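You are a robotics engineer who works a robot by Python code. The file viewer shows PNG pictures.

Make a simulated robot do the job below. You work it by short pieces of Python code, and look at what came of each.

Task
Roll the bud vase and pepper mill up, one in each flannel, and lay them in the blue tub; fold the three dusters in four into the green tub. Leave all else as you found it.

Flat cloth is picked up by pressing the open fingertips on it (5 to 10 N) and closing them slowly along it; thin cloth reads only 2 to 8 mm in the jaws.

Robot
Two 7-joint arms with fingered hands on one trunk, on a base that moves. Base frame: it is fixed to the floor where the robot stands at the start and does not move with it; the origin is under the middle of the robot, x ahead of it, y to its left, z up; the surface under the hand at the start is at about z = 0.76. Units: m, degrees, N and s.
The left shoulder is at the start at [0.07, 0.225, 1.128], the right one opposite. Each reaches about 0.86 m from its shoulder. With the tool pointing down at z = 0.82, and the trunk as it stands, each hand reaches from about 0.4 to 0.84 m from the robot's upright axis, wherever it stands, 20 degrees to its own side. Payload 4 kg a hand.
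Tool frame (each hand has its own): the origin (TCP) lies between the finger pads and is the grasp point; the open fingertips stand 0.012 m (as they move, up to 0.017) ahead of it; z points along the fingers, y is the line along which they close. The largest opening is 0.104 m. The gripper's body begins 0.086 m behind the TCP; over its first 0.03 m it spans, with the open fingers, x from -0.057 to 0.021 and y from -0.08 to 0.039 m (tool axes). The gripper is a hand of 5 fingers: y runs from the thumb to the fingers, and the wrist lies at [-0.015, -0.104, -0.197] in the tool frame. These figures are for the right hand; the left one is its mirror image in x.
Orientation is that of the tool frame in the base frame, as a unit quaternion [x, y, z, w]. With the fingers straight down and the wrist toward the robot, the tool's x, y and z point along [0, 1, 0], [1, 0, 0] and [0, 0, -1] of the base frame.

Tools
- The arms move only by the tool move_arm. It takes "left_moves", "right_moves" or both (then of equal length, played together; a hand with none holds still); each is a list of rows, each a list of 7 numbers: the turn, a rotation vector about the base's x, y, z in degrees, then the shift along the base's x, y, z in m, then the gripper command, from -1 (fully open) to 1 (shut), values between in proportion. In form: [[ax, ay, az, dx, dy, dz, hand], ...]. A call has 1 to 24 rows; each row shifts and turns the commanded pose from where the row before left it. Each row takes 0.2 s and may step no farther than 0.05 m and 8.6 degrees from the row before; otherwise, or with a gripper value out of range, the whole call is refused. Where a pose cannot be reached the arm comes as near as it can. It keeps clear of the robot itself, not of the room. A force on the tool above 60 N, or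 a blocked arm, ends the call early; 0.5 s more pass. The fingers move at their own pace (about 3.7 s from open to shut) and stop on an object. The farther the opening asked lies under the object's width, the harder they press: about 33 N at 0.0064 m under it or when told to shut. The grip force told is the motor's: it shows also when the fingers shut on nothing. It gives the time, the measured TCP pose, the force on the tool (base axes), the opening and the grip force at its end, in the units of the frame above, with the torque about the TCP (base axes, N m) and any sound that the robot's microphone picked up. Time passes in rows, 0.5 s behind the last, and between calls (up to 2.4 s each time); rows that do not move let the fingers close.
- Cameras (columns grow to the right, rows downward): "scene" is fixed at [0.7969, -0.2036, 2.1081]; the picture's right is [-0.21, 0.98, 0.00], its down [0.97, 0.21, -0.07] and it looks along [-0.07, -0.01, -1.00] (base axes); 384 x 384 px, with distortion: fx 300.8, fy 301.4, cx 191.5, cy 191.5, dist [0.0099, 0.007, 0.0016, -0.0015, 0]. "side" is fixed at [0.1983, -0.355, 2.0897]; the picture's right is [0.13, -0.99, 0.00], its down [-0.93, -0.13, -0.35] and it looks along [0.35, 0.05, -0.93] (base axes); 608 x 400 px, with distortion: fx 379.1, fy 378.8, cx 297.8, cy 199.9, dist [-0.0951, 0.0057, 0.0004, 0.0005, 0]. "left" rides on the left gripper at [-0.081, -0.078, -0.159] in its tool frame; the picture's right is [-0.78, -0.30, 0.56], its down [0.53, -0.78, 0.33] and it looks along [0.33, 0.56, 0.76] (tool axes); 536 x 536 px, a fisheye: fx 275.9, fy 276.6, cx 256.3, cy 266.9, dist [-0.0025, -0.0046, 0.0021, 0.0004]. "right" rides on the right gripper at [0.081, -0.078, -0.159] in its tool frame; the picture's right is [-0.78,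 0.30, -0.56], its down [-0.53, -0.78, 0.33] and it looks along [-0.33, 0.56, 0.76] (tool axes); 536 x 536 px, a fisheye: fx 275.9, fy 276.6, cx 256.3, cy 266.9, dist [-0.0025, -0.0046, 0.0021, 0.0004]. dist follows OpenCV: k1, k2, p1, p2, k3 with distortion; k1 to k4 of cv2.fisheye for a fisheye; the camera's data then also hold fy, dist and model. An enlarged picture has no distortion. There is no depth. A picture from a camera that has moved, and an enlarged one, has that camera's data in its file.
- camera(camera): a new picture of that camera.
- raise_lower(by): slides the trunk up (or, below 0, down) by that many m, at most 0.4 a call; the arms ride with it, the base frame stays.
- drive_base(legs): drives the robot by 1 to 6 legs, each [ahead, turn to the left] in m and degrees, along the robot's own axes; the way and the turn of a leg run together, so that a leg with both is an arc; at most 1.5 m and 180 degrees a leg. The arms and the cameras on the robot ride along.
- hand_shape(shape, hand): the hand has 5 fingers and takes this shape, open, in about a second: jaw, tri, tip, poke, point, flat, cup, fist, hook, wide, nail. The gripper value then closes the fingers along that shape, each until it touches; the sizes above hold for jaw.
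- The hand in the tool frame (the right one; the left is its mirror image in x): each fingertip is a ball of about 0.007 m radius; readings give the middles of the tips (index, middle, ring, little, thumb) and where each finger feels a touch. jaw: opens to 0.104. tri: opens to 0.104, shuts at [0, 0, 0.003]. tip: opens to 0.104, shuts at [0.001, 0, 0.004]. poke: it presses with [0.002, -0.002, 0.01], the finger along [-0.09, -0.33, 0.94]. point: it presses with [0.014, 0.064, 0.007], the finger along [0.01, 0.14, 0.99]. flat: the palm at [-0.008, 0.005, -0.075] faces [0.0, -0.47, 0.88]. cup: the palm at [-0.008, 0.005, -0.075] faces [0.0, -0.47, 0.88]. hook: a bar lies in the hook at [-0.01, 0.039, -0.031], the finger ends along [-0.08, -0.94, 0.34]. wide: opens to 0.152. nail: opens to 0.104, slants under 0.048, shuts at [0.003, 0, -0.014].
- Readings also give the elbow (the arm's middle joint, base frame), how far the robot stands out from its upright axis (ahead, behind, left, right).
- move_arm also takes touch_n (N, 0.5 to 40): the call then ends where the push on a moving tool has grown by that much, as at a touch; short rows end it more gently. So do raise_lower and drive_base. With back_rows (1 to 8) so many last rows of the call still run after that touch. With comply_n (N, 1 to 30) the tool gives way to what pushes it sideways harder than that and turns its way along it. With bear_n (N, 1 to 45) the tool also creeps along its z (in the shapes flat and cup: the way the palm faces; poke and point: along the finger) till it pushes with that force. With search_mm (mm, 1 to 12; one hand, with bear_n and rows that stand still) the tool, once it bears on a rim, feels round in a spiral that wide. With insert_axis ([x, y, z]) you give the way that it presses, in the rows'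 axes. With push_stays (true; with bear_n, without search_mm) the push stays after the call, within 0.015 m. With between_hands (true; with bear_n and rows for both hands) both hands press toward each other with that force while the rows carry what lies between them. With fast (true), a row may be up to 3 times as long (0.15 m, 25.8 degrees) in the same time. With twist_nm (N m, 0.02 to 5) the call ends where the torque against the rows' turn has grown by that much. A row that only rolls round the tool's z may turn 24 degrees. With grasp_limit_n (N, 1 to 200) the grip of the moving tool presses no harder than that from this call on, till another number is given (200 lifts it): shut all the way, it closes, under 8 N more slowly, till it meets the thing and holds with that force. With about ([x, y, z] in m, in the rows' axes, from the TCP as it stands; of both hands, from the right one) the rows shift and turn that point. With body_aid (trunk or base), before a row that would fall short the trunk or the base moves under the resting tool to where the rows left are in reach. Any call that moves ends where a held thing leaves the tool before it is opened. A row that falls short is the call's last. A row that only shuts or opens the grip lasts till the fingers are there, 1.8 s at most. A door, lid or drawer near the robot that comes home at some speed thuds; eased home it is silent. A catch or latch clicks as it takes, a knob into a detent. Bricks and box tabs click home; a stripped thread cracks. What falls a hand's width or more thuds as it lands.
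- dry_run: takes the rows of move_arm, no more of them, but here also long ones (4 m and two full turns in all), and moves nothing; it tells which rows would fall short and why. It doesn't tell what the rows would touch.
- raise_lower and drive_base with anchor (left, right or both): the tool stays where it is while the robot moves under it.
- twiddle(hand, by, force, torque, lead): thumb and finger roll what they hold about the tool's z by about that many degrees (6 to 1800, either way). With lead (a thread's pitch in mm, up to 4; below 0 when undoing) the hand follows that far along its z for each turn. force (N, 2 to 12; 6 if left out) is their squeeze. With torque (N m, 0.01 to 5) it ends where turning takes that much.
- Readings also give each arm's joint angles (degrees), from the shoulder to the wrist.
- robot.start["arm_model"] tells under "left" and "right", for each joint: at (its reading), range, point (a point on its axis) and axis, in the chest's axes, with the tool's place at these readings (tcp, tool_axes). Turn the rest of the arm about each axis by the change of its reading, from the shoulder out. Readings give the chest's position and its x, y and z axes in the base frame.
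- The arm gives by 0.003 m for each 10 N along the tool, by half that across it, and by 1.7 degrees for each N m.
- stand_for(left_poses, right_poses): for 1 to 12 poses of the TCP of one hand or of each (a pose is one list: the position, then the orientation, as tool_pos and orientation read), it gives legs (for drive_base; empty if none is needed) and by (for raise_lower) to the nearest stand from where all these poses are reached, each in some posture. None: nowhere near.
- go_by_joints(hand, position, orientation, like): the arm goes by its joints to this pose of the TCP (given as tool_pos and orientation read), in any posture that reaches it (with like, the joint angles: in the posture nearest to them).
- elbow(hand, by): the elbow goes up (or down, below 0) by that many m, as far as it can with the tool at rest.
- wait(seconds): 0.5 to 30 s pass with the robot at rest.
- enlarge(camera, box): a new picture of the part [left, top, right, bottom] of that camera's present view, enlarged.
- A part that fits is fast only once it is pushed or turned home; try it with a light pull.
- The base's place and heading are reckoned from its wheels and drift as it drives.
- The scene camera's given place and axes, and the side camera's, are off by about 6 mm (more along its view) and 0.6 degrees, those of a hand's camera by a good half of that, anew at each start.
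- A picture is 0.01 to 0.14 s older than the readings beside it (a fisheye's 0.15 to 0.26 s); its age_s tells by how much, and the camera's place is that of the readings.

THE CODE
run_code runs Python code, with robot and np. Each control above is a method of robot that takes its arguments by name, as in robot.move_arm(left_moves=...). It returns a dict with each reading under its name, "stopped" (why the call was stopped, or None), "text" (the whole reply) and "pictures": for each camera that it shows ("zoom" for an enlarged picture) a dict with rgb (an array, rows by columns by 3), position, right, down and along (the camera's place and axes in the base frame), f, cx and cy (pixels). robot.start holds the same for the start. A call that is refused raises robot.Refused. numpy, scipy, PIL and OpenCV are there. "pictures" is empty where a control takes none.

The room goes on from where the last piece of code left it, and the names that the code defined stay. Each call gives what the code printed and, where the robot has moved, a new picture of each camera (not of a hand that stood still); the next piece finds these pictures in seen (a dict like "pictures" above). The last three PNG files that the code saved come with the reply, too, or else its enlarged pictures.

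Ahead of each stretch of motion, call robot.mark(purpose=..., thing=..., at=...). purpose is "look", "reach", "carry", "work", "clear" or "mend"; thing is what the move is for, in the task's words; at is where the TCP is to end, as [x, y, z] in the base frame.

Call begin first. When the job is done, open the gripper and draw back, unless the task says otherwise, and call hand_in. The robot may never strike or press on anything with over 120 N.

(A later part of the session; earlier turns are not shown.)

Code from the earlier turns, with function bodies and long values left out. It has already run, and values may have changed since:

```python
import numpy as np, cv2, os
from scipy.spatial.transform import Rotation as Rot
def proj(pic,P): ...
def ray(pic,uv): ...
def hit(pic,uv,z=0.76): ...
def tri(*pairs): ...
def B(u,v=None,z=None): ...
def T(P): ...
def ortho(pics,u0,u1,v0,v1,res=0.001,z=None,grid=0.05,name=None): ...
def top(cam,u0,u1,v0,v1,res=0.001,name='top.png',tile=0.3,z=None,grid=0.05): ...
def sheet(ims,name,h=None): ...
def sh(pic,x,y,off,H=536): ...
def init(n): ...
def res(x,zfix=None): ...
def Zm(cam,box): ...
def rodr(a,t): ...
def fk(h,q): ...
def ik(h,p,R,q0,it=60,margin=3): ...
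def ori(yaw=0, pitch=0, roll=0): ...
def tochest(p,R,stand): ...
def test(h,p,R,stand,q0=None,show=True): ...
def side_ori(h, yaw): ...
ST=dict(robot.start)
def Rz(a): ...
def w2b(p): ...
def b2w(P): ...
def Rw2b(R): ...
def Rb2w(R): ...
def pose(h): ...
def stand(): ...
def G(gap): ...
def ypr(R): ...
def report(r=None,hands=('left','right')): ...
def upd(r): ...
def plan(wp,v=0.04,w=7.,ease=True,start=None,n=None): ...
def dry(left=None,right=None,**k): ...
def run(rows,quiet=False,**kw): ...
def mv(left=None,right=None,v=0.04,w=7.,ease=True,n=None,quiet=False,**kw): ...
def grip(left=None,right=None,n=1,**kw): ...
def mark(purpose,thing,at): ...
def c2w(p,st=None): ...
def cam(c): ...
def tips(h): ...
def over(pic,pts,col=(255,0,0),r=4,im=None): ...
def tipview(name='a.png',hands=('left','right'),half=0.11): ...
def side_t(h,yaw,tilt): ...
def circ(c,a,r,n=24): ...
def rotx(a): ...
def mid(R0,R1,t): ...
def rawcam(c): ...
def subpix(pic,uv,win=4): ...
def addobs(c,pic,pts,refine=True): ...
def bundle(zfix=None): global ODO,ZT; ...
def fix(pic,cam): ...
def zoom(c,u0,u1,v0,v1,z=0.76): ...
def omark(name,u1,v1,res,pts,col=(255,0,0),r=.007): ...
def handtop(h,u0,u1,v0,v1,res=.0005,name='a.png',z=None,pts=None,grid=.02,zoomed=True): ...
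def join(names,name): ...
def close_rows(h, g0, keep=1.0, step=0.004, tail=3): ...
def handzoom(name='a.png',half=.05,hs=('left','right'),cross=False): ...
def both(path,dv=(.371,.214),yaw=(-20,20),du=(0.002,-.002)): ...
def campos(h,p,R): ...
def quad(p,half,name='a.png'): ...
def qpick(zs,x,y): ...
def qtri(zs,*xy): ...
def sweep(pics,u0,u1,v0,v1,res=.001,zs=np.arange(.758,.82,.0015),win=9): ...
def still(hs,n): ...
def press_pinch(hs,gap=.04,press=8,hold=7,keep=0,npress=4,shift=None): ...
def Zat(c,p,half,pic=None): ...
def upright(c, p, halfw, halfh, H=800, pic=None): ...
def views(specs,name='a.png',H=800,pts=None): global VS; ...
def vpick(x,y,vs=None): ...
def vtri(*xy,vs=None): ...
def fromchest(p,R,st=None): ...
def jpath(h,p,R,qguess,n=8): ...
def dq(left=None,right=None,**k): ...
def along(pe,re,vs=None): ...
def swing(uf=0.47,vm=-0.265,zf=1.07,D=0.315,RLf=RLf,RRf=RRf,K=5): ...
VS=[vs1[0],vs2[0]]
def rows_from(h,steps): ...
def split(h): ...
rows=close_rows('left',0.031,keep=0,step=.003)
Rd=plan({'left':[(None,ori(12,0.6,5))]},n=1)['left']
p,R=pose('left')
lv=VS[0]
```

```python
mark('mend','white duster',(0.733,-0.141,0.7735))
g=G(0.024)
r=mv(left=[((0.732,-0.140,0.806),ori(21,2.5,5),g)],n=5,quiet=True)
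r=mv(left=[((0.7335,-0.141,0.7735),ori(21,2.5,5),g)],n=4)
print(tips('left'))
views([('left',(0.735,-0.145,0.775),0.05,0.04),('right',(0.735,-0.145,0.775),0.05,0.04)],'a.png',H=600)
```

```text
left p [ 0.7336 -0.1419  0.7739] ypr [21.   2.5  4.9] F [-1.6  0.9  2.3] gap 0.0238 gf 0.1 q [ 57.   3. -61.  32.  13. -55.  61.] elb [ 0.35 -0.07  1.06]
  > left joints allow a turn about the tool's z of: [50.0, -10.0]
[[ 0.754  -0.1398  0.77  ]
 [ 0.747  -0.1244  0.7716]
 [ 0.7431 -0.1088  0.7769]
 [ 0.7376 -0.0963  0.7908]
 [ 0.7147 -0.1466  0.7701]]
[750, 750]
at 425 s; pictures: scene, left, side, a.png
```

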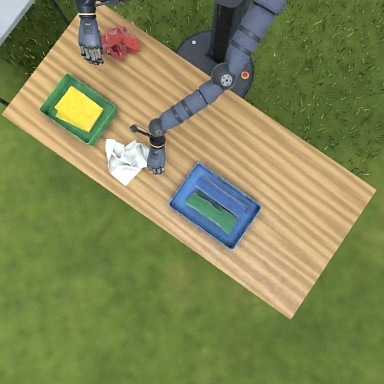

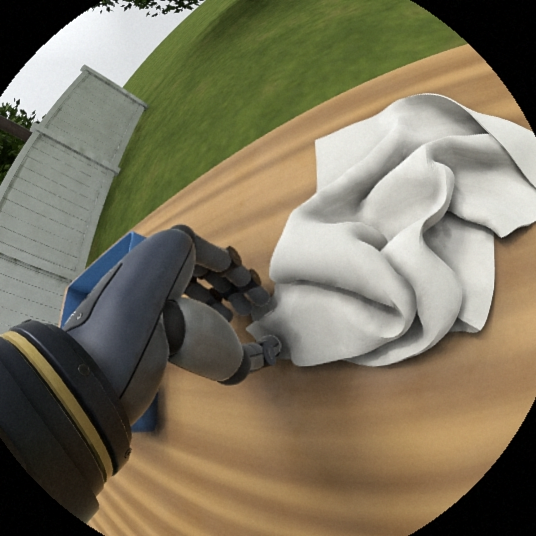

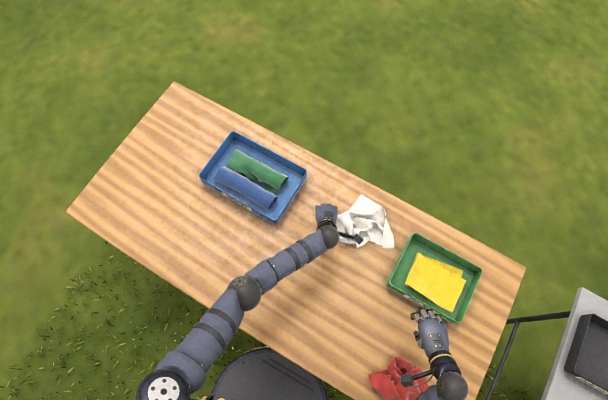

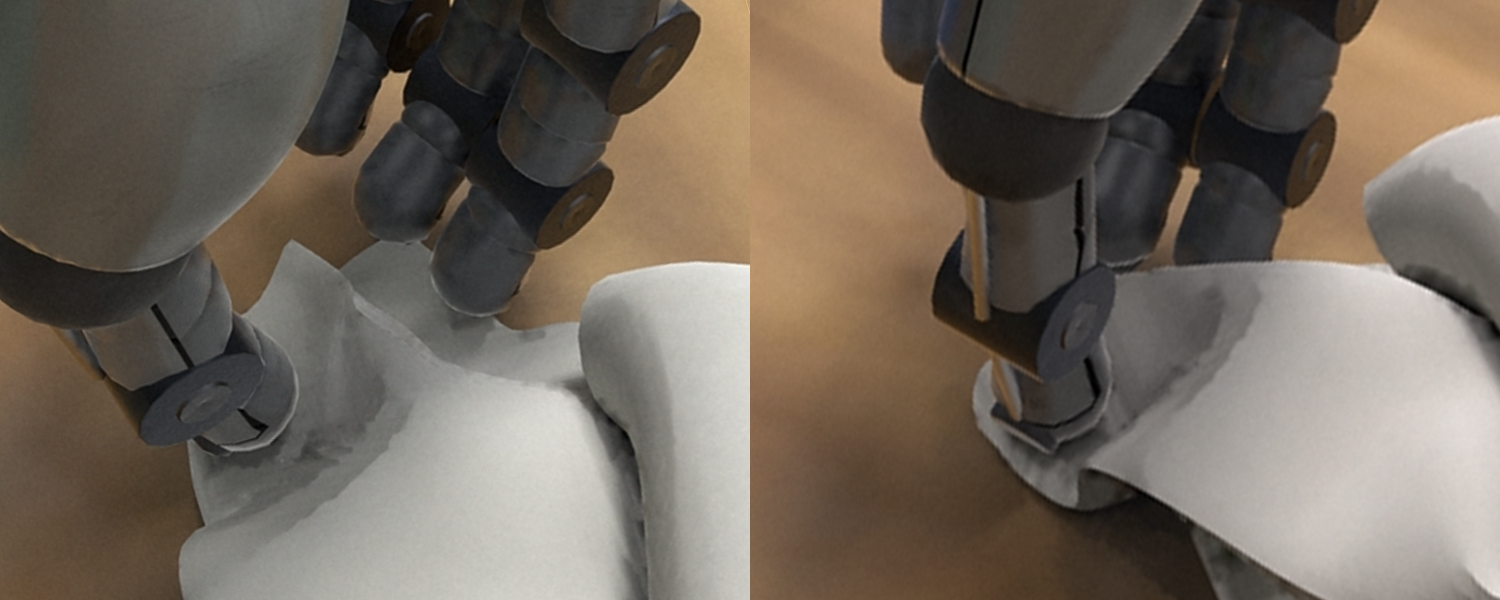

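```python
rows=close_rows('left',0.024,keep=0,step=.003)
r=run({'left':rows},bear_n=4,grasp_limit_n=10)
split('left'); print(ST['left_fingertips']); print(tips('left'))
views([('left',(0.735,-0.145,0.775),0.05,0.04),('right',(0.735,-0.145,0.775),0.05,0.04)],'a.png',H=600)
```

```text
left p [ 0.7336 -0.1415  0.7745] ypr [21.   2.7  4.9] F [-1.9 -1.4  4.1] gap 0.0000 gf 10.1 q [ 57.   3. -61.  33.  13. -55.  61.] elb [ 0.35 -0.07  1.06]
  > left joints allow a turn about the tool's z of: [50.0, -10.0]
F [-1.9 -1.4  4.1] torque tool [-0.371  0.055 -0.11 ] touch [True, False, False, False, False] gap 0.0
[[-0.0061, 0.0048, 0.0048], [0.0108, 0.0042, 0.0052], [0.0275, -0.0019, 0.0015], [0.0418, 0.0021, -0.0133], [0.0006, -0.0073, 0.0041]]
[[ 0.7404 -0.145   0.7694]
 [ 0.7337 -0.1295  0.7704]
 [ 0.7219 -0.1165  0.7753]
 [ 0.7203 -0.1033  0.7914]
 [ 0.7267 -0.1432  0.7701]]
[750, 750]
at 430 s; pictures: scene, left, side, a.png
```

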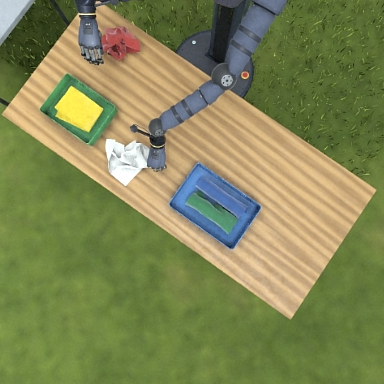

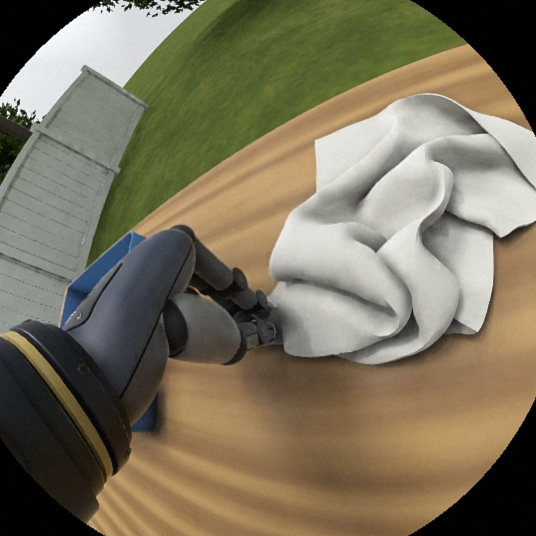

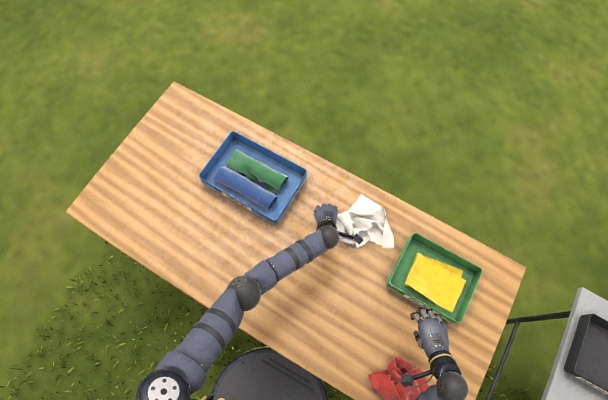

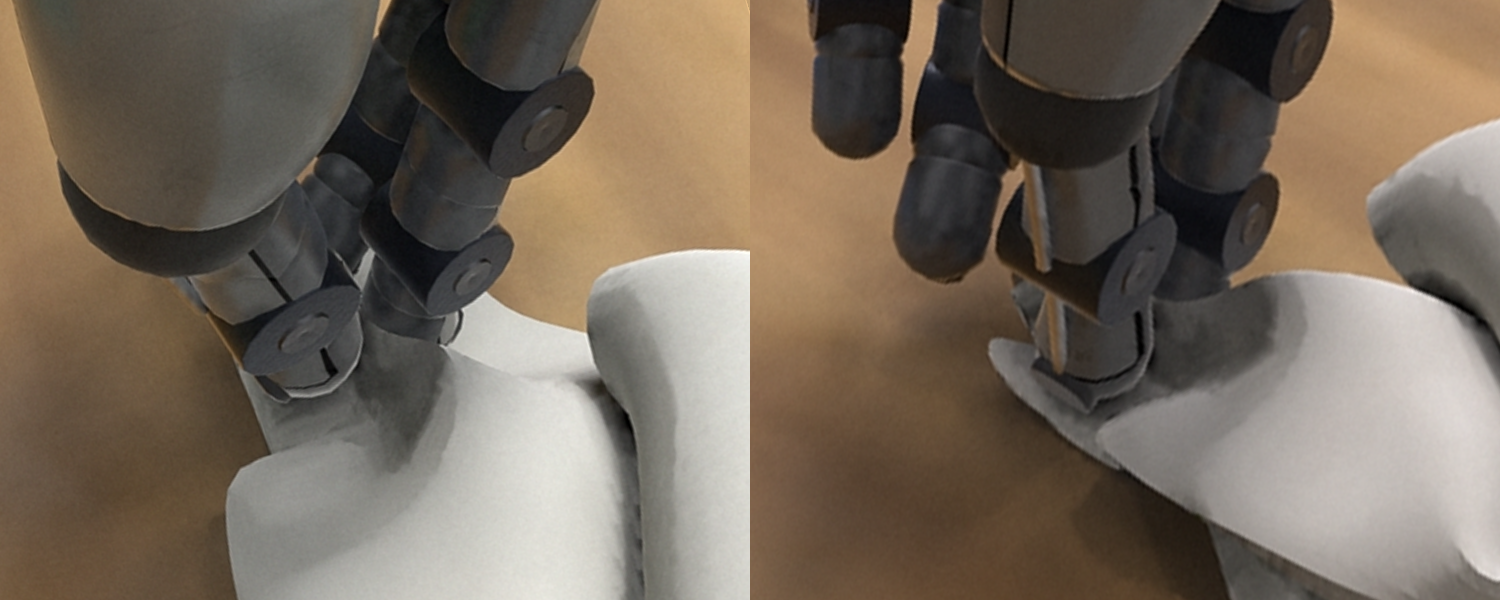

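```python
p,R=pose('left')
mark('work','white duster',(0.62,-0.27,1.235))
r=mv(left=[(p+[-0.002,0.001,0.02],None),(p+[-0.012,0.0,0.08],ori(21,6,3))],v=0.011)
print(ST['left_fingertips'])
p,R=pose('left')
views([('left',p+[0,0,-0.015],0.06,0.05),('right',p+[0,-0.01,-0.015],0.06,0.05)],'a.png',H=600)
```

```text
left p [ 0.7216 -0.1412  0.8523] ypr [21.   5.9  3.3] F [ 0.   0.2 -2.5] gap 0.0000 gf 9.3 q [ 56.  13. -59.  59.  12. -70.  63.] elb [ 0.34 -0.02  1.05]
  > left joints allow a turn about the tool's z of: [90.0, -50.0]
[[-0.0061, 0.0048, 0.0048], [0.012, 0.0031, 0.0058], [0.0275, -0.0019, 0.0015], [0.0418, 0.0021, -0.0133], [0.0019, -0.0067, 0.0043]]
[719, 719]
at 432 s; pictures: scene, left, side, a.png
```

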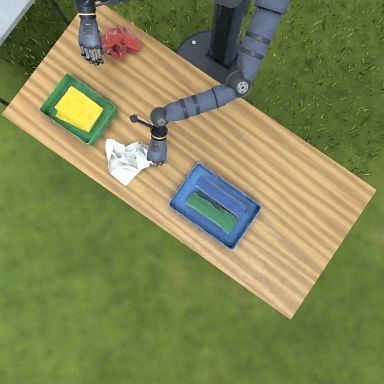

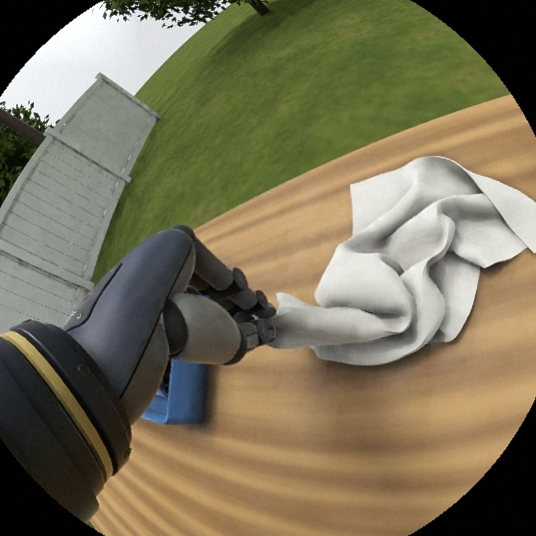

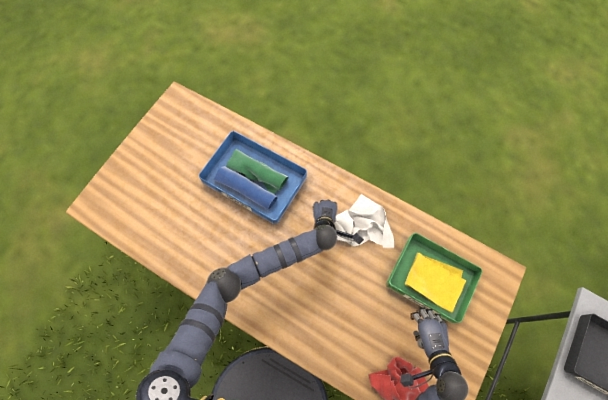

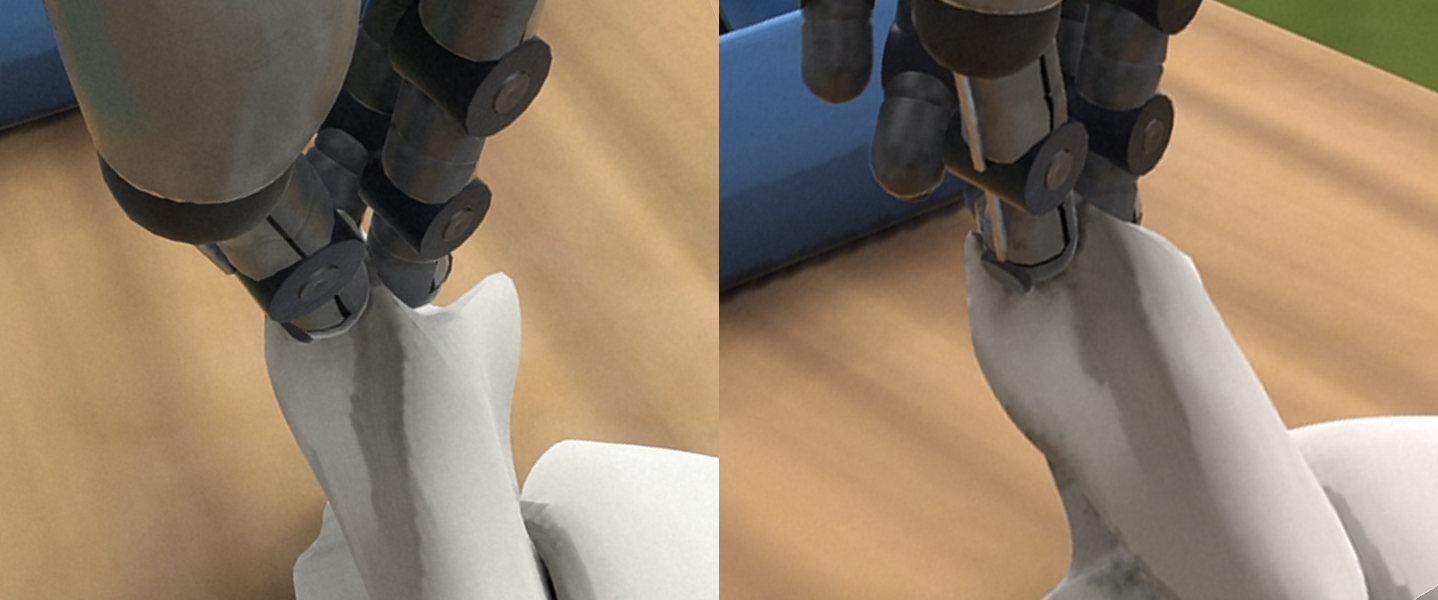

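```python
L=[((0.71,-0.17,0.95),ori(24,15,0)),((0.68,-0.22,1.10),ori(30,30,0)),((0.63,-0.27,1.235),ori(35,40,0))]
if dq(L):
    r=mv(L,v=0.022)
    views([('right',(0.63,-0.27,0.98),0.16,0.27),('side',(0.63,-0.27,1.0),0.2,0.2),('scene',(0.63,-0.27,1.0),0.2,0.2)],'a.png',H=640)
```

```text
12 rows: every row is in reach
left p [ 0.6296 -0.27    1.2347] ypr [34.6 39.8  0.5] F [-1.1  1.3 -2.1] gap 0.0000 gf 9.5 q [  70.   -9.  -50.   88.  -32. -115.   52.] elb [ 0.38 -0.14  1.13]
  > left joints allow a turn about the tool's z of: [190.0, -10.0]
[379, 640, 640]
at 438 s; pictures: scene, left, side, a.png
```

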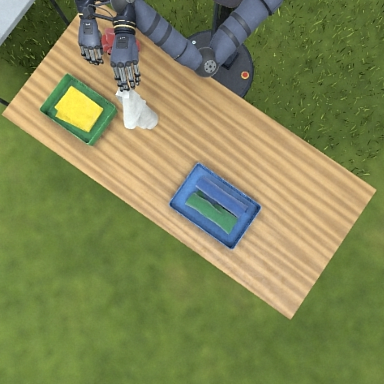

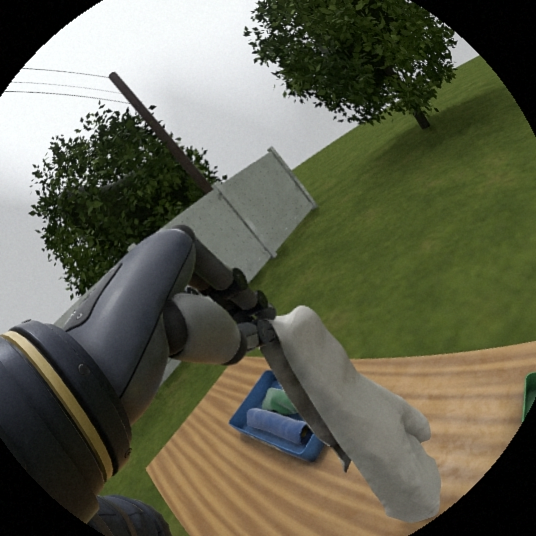

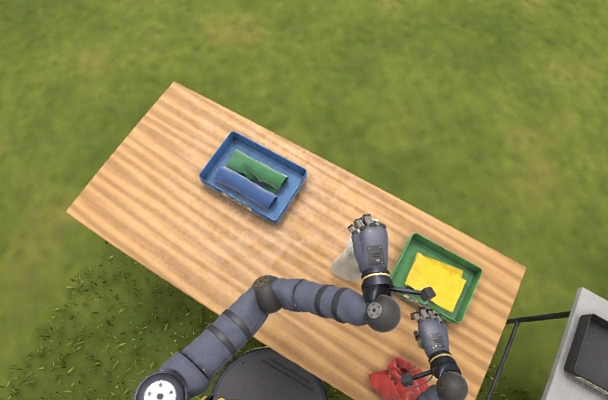

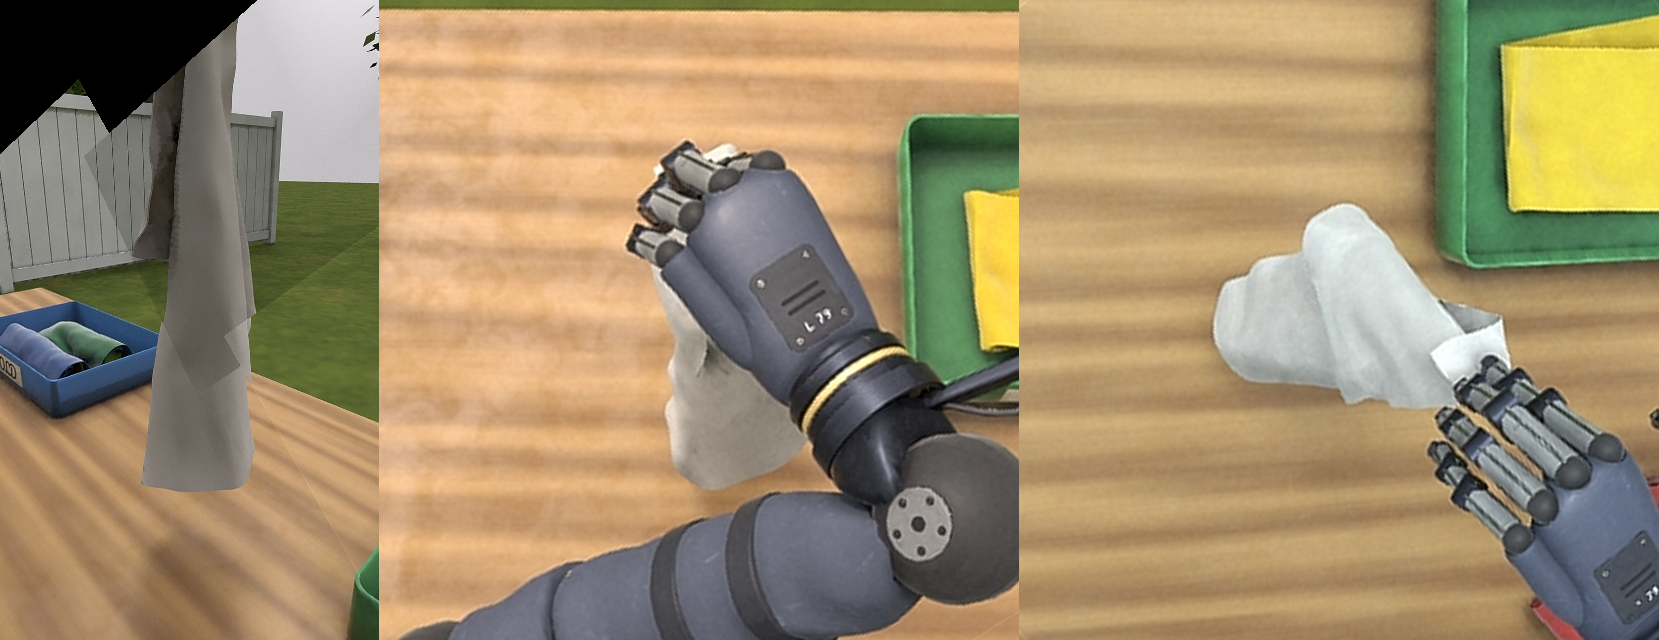

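```python
views([('right',(0.62,-0.26,0.92),0.10,0.15),('left',(0.62,-0.26,0.95),0.10,0.14)],'a.png',H=900); va=VS
views([('side',(0.62,-0.26,0.88),0.09,0.09),('scene',(0.62,-0.26,0.9),0.11,0.09)],'b.png',H=700); vb=VS
views([('left',(0.63,-0.27,1.16),0.07,0.1)],'c.png',H=700)
```

```text
[600, 642]
[700, 855]
[490]
at 441 s; pictures: a.png, b.png, c.png
```

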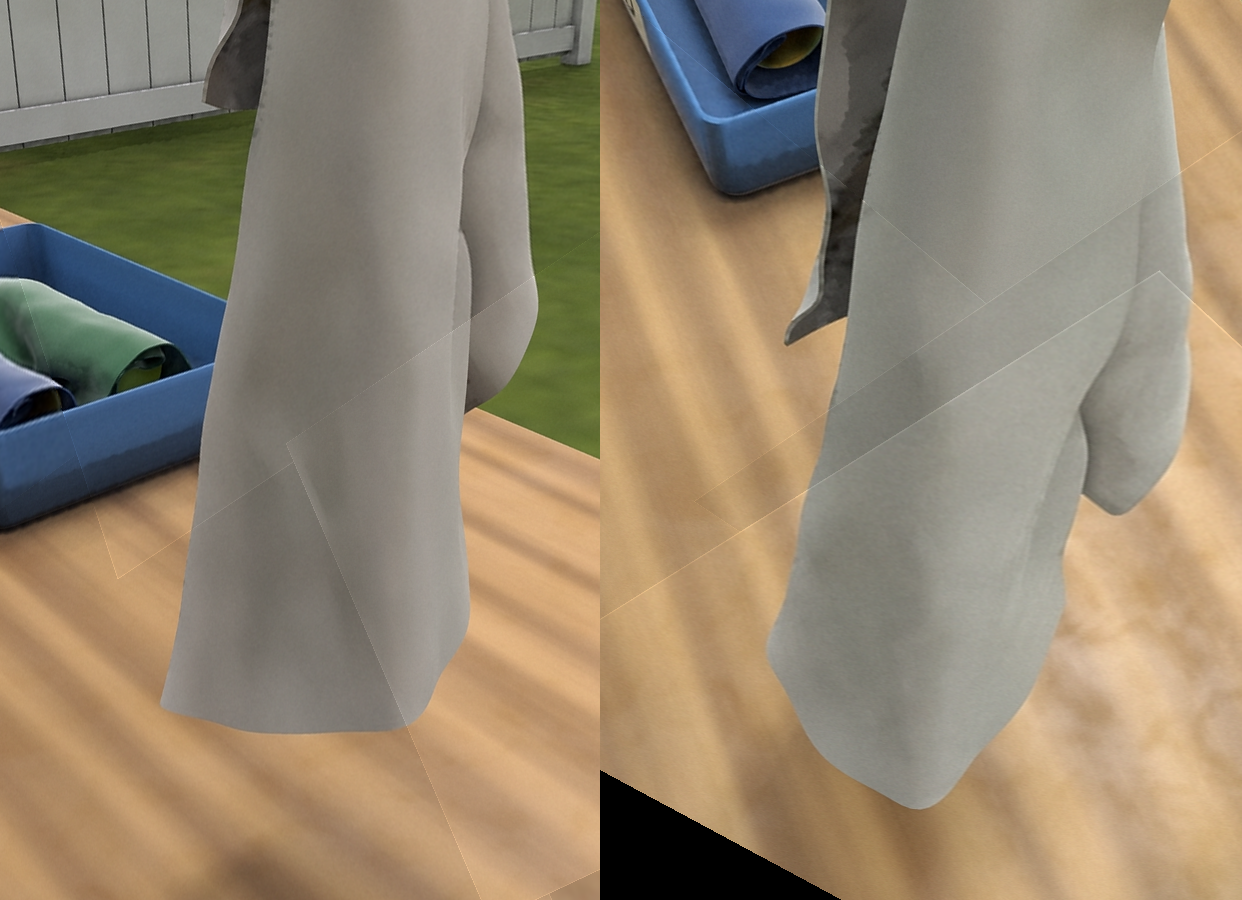

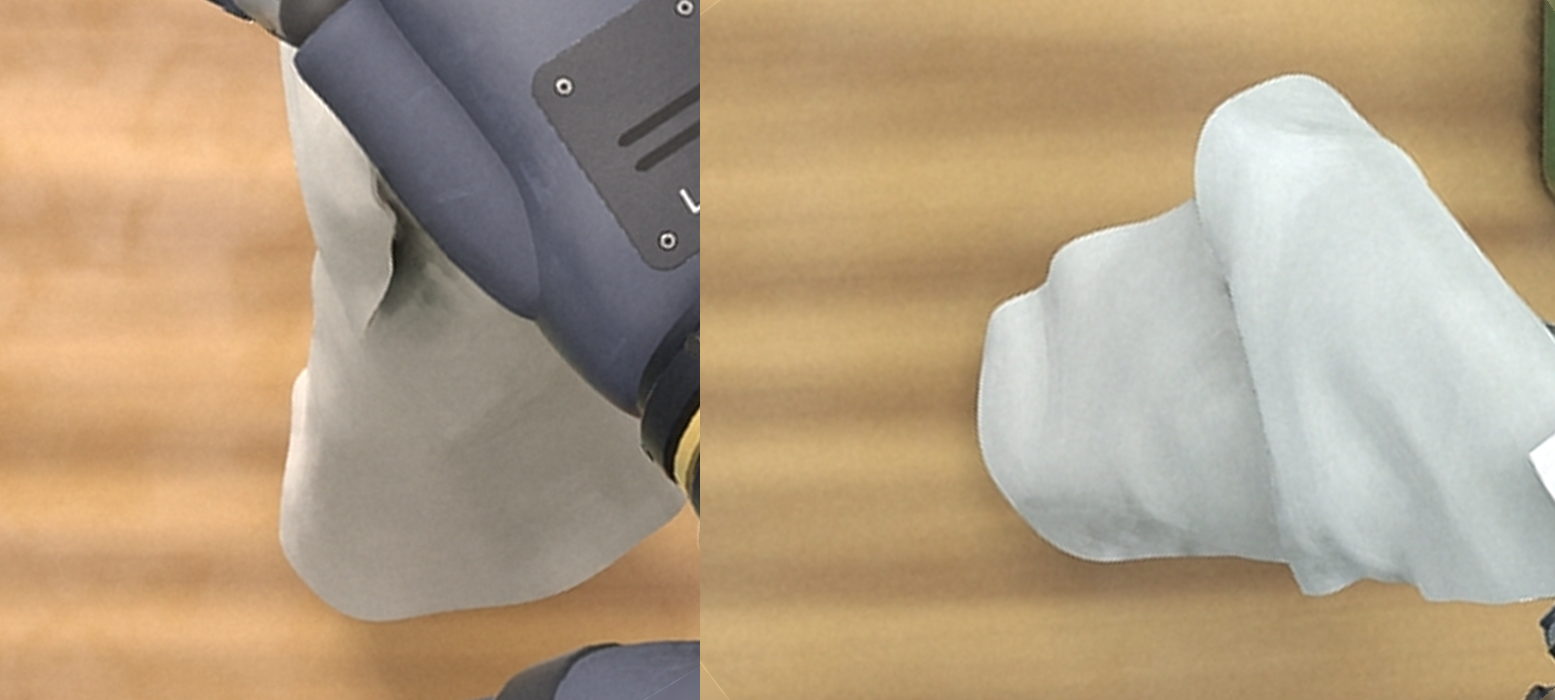

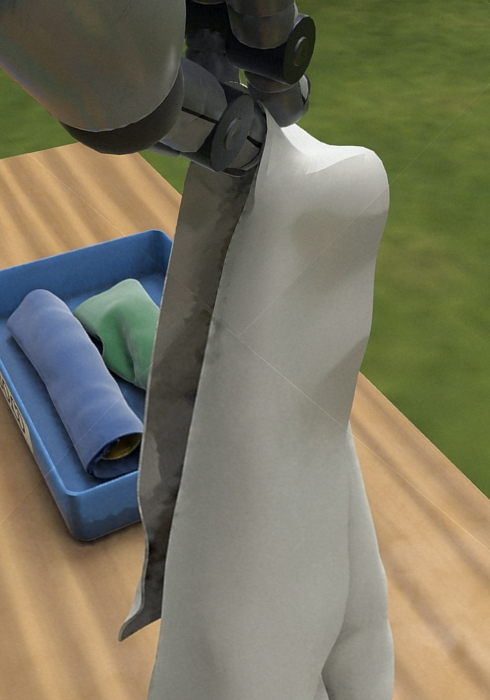

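```python
L=[((0.63,-0.27,1.235),ori(-5,38,0)),((0.62,-0.27,1.235),ori(-45,35,0))]
if dq(L):
    mark('work','white duster',L[-1][0])
    r=mv(L,w=6)
    views([('right',(0.62,-0.27,0.95),0.10,0.17),('left',(0.62,-0.27,0.98),0.10,0.15)],'a.png',H=900); va=VS
    views([('side',(0.62,-0.27,0.88),0.09,0.09),('scene',(0.62,-0.27,0.9),0.11,0.09)],'b.png',H=700); vb=VS
```

```text
13 rows: every row is in reach
left p [ 0.6205 -0.27    1.236 ] ypr [-44.8  35.4  -0.2] F [-4.2  0.4 -2.9] gap 0.0000 gf 9.8 q [ 65.  23. -32. 102.  58. -66.   7.] elb [0.35 0.04 1.11]
  > left joints allow a turn about the tool's z of: [170.0, -160.0]
[529, 600]
[700, 855]
at 445 s; pictures: scene, left, side, a.png, b.png
```

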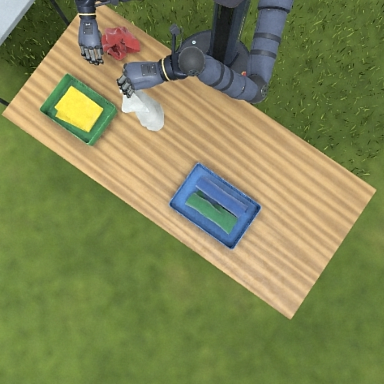

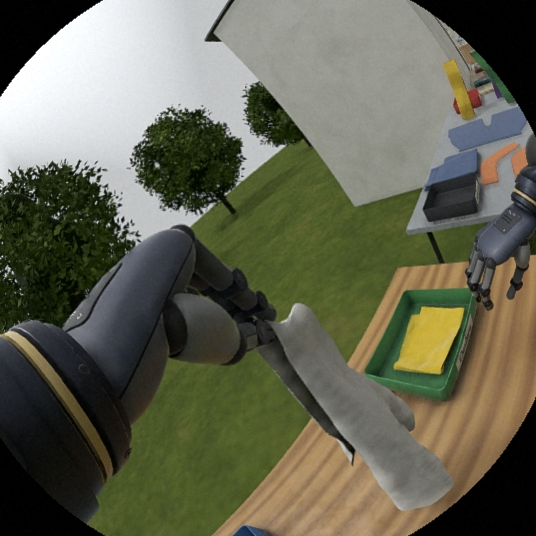

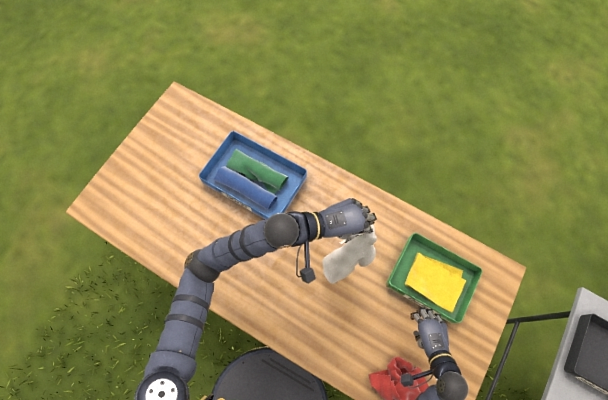

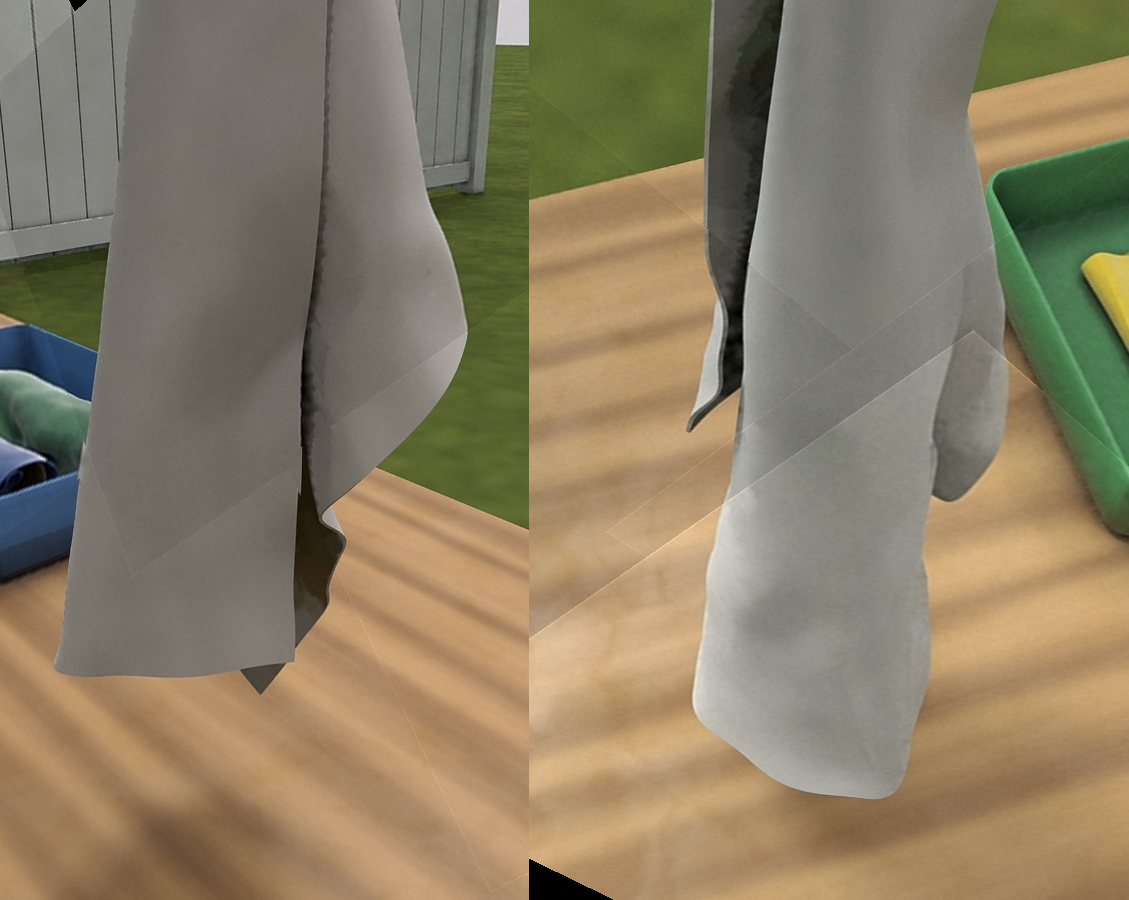

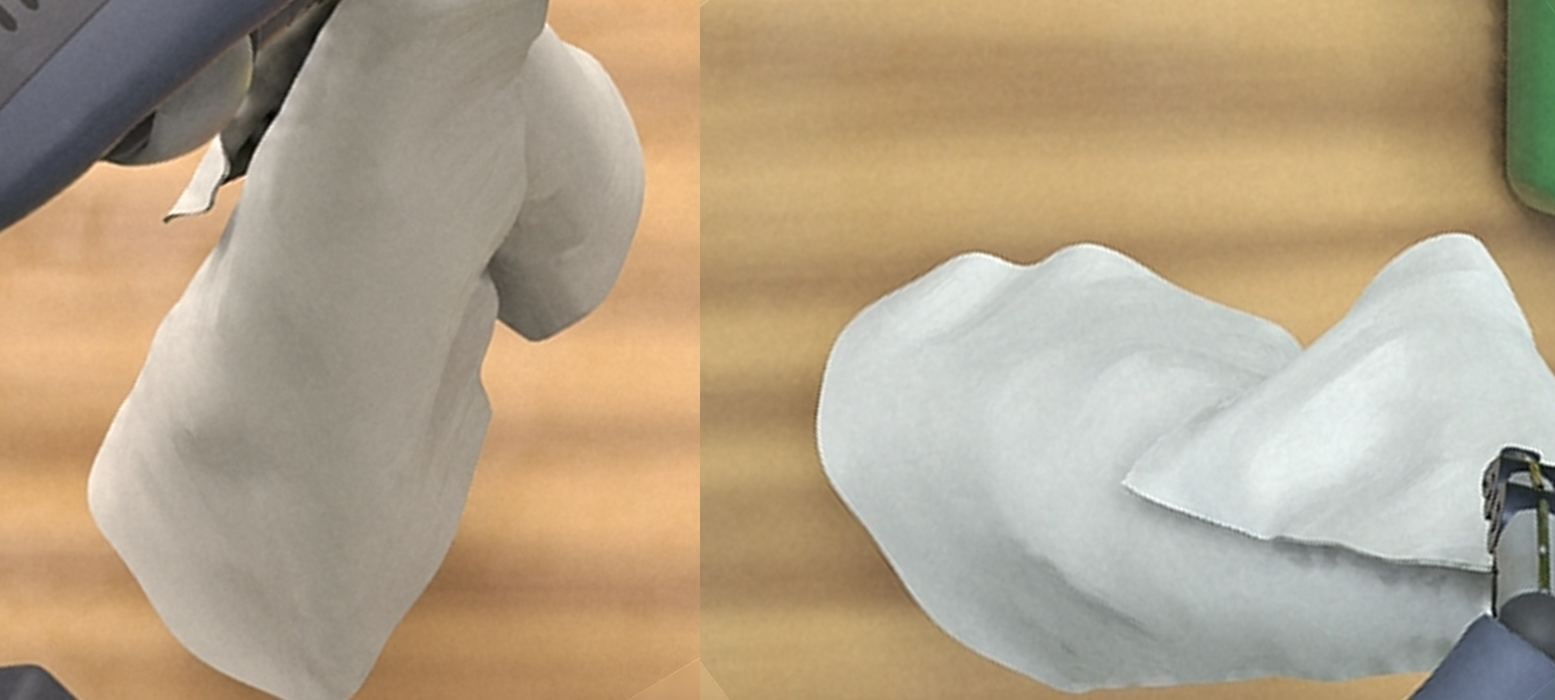

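```python
VS=va+vb; o=va[0]['rgb'].shape[1]+va[1]['rgb'].shape[1]
print('C1'); vtri((293,660),(o+492,412)); vtri((293,660),(928,575)); vtri((293,660),(928,660)); vtri((293,660),(o+482,375))
print('bottom edge'); 
sd=[(o+492,412),(o+478,460),(o+460,510),(o+438,565),(o+400,620),(o+375,665),(o+350,697)]
along([(293,660),(260,666),(230,671),(190,677),(140,676),(90,674),(58,668)],sd)
print('C4'); vtri((688,431),(o+165,218),(o+700+425,485))
print(campos('right',*pose('right')))
```

```text
C1
[ 0.6027 -0.3062  0.8821] [0.0005 0.0005]
[ 0.602  -0.3066  0.8826] [0.0002 0.0002]
[ 0.5836 -0.3037  0.8823] [0.0163 0.0163]
[ 0.6109 -0.3021  0.8771] [0.0037 0.0037]
bottom edge
(293, 660) [ 0.602  -0.3062  0.8822] [0.0001 0.0001]
(260, 666) [ 0.5891 -0.3024  0.8837] [0.0001 0.0001]
(230, 671) [ 0.5782 -0.2985  0.8846] [0.0001 0.0001]
(190, 677) [ 0.5647 -0.2932  0.8858] [0.0003 0.0003]
(140, 676) [ 0.5494 -0.2836  0.8882] [0.0003 0.0003]
(90, 674) [ 0.5348 -0.2756  0.8919] [0.0001 0.0001]
(58, 668) [ 0.5264 -0.2697  0.8954] [0.0005 0.0005]
C4
[ 0.6105 -0.2259  1.0354] [0.0012 0.0012 0.0005]
[ 0.3887 -0.5312  1.1034]
at 445 s; pictures: none, as the robot has not moved
```

```python
so=o+700
scl=[(so+x-700,y) for x,y in [(820,420),(835,340),(880,300),(930,270),(975,253),(1030,265),(1085,245),(1140,268),(1200,300),(1290,335)]]
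print('inner edge'); along([(345,542),(328,600),(300,645),(260,693)],scl)
print('lobe'); along([(467,332),(430,420),(380,465),(325,512)],[(o+640,200),(o+625,260),(o+600,305),(o+570,330),(o+540,341),(o+500,320)])
q=ST['left_joint angles']
for ps,pt,u in [(-80,30,0.58),(-100,30,0.56),(-115,25,0.55),(-130,20,0.55)]:
    q,_,_=test('left',(u,-0.24,1.235),ori(ps,pt),stand(),q)
for ph in (70,85,100):
    for q0 in ([30,20,-30,90,-30,-60,100],ST['right_joint angles']):
        test('right',(0.52,-0.24,0.897),side_t('right',ph,15),stand(),q0)
```

```text
inner edge
(345, 542) [ 0.626  -0.3068  0.9231] [0.0008 0.0008]
(328, 600) [ 0.6291 -0.2969  0.8925] [0.0001 0.0001]
(300, 645) [ 0.6403 -0.2704  0.8533] [0. 0.]
(260, 693) [ 0.635  -0.2502  0.8197] [0.0002 0.0002]
lobe
(467, 332) [ 0.6298 -0.3417  1.0084] [0.0082 0.0082]
(430, 420) [ 0.6324 -0.3378  0.9787] [0. 0.]
(380, 465) [ 0.6158 -0.332   0.9656] [0.0002 0.0002]
(325, 512) [ 0.6063 -0.3167  0.9458] [0.0001 0.0001]
left [ 0.58  -0.24   1.235] err 0.000 mar 38 [ 73.  28. -35.  82. 105. -77. -33.] elbow [0.36 0.37 1.16] wrist [0.56 0.24 1.35]
left [ 0.56  -0.24   1.235] err 0.000 mar 24 [ 78.  23. -39.  68. 119. -91. -51.] elbow [0.38 0.34 1.18] wrist [0.61 0.23 1.35]
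left [ 0.55  -0.24   1.235] err 0.000 mar 12 [  87.   19.  -49.   55.  127. -103.  -63.] elbow [0.39 0.32 1.22] wrist [0.64 0.2  1.37]
left [ 0.55  -0.24   1.235] err 0.027 mar 3 [  98.   11.  -68.   37.  138. -112.  -81.] elbow [0.39 0.27 1.28] wrist [0.67 0.17 1.38]
right [ 0.52  -0.24   0.897] err 0.000 mar 33 [  2.  10. -35. 104.  -8. -23.  98.] elbow [ 0.1  -0.27  0.9 ] wrist [ 0.35 -0.09  0.93]
right [ 0.52  -0.24   0.897] err 0.260 mar 3 [  -9.  -20.    7.  106. -141.   48.  169.] elbow [ 0.04 -0.11  0.92] wrist [ 0.35 -0.17  0.92]
right [ 0.52  -0.24   0.897] err 0.000 mar 44 [ 16.  24. -47. 100.  23. -15.  86.] elbow [ 0.17 -0.35  0.94] wrist [ 0.39 -0.13  0.93]
right [ 0.52  -0.24   0.897] err 0.189 mar 3 [  -0.  -20.   12.  101. -135.   63.  169.] elbow [ 0.09 -0.12  0.92] wrist [ 0.39 -0.19  0.93]
right [ 0.52  -0.24   0.897] err 0.000 mar 53 [ 48.  35. -85.  91.  53.   6.  82.] elbow [ 0.28 -0.4   1.04] wrist [ 0.44 -0.15  0.93]
right [ 0.52  -0.24   0.897] err 0.120 mar 3 [   9.  -20.   16.   91. -131.   77.  169.] elbow [ 0.14 -0.12  0.92] wrist [ 0.44 -0.19  0.93]
at 445 s; pictures: none, as the robot has not moved
```

```python
def fromchest(p):
    ru,rv,hd,zc=stand(); return np.asarray(p)@Rz(hd).T+[ru,rv,zc]
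def jpath(h,q1,n=9):
    q0=np.array(ST[h+'_joint angles'],float)
    for t in np.linspace(0,1,n):
        p,R,pts,_=fk(h,q0+(np.array(q1)-q0)*t); Rw=Rz(stand()[2])@R; P=fromchest(p)
        print('%.2f'%t,'tcp',np.round(P,2),'z',np.round(Rw[:,2],1),'wrist',np.round(fromchest(pts[5]),2),'elb',np.round(fromchest(pts[3]),2),'cam',np.round(campos(h,P,Rw),2))
PRE=(np.array([0.525,-0.40,0.925]),side_t('right',80,15))
q1,_,_=test('right',*PRE,stand(),[10,20,-42,102,10,-20,90])
jpath('right',q1)
```

```text
right [ 0.525 -0.4    0.925] err 0.000 mar 35 [ 12.  49. -41. 109.  39.  -6.  86.] elbow [ 0.13 -0.47  1.01] wrist [ 0.37 -0.28  0.96]
0.00 tcp [ 0.53 -0.53  0.97] z [ 0.2  0.1 -1. ] wrist [ 0.42 -0.63  1.13] elb [ 0.19 -0.61  0.92] cam [ 0.39 -0.53  1.1 ]
0.12 tcp [ 0.52 -0.45  1.01] z [ 0.3  0.4 -0.9] wrist [ 0.42 -0.61  1.13] elb [ 0.19 -0.63  0.93] cam [ 0.37 -0.52  1.1 ]
0.25 tcp [ 0.5  -0.39  1.05] z [ 0.3  0.7 -0.7] wrist [ 0.43 -0.6   1.11] elb [ 0.18 -0.65  0.94] cam [ 0.36 -0.52  1.1 ]
0.38 tcp [ 0.47 -0.36  1.09] z [ 0.2  0.9 -0.5] wrist [ 0.43 -0.58  1.1 ] elb [ 0.18 -0.67  0.94] cam [ 0.35 -0.51  1.11]
0.50 tcp [ 0.47 -0.35  1.12] z [ 0.1  1.  -0.3] wrist [ 0.43 -0.57  1.07] elb [ 0.17 -0.7   0.95] cam [ 0.35 -0.51  1.11]
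0.62 tcp [ 0.49 -0.36  1.13] z [ 0.1  1.  -0.1] wrist [ 0.43 -0.56  1.05] elb [ 0.17 -0.72  0.97] cam [ 0.36 -0.51  1.11]
0.75 tcp [ 0.52 -0.38  1.1 ] z [ 0.2  1.  -0. ] wrist [ 0.42 -0.56  1.02] elb [ 0.16 -0.73  0.98] cam [ 0.38 -0.51  1.11]
0.88 tcp [ 0.54 -0.39  1.02] z [ 0.2  1.  -0.1] wrist [ 0.41 -0.56  0.99] elb [ 0.16 -0.75  0.99] cam [ 0.4  -0.51  1.08]
1.00 tcp [ 0.52 -0.4   0.92] z [ 0.2  1.  -0.3] wrist [ 0.39 -0.57  0.96] elb [ 0.15 -0.77  1.01] cam [ 0.43 -0.52  1.04]
at 445 s; pictures: none, as the robot has not moved
```

```python
def gbj(h,p,R,like):
    return upd(robot.go_by_joints(hand=h,position=[float(x) for x in w2b(p)],orientation=[float(x) for x in Rot.from_matrix(Rw2b(R)).as_quat()],like=[float(x) for x in like]))
mark('reach','white duster',(0.545,-0.25,0.897))
r=gbj('right',*PRE,q1); report(r,['right'])
L=[((0.58,-0.235,1.235),ori(-80,30,0))]
Rr=[((0.53,-0.37,0.912),side_t('right',82,15),G(0.032))]
if dq(L,Rr):
    r=mv(L,Rr,w=5,v=0.012)
    views([('right',(0.55,-0.25,0.91),0.09,0.09),('left',(0.55,-0.25,0.91),0.09,0.09)],'a.png',H=750); va=VS
    views([('side',(0.55,-0.25,0.88),0.09,0.09),('scene',(0.55,-0.25,0.88),0.09,0.09)],'b.png',H=750); vb=VS
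```

```text
right p [ 0.5254 -0.3999  0.9248] ypr [-9.8 -0.  74.8] F [-3.9  0.2 -0.5] gap 0.0304 gf 0.0 q [ 12.  49. -41. 108.  40.  -6.  85.] elb [ 0.15 -0.77  1.01]
7 rows: every row is in reach
left p [ 0.5798 -0.2351  1.2345] ypr [-79.9  29.8  -0.1] F [-1.6 -0.5 -2.7] gap 0.0000 gf 10.4 q [ 70.  23. -26.  82.  98. -84. -32.] elb [0.36 0.05 1.14]
right p [ 0.5295 -0.3706  0.9119] ypr [-8.3 -0.  74.9] F [-4.   0.3 -2. ] gap 0.0319 gf 0.1 q [ 15.  44. -45. 105.  39.  -6.  84.] elb [ 0.17 -0.75  0.99]
  > left joints allow a turn about the tool's z of: [70.0, -220.0]
  > right joints allow a turn about the tool's z of: [160.0, -360.0]
[750, 750]
[750, 750]
at 455 s; pictures: scene, right, left, side, a.png, b.png
```

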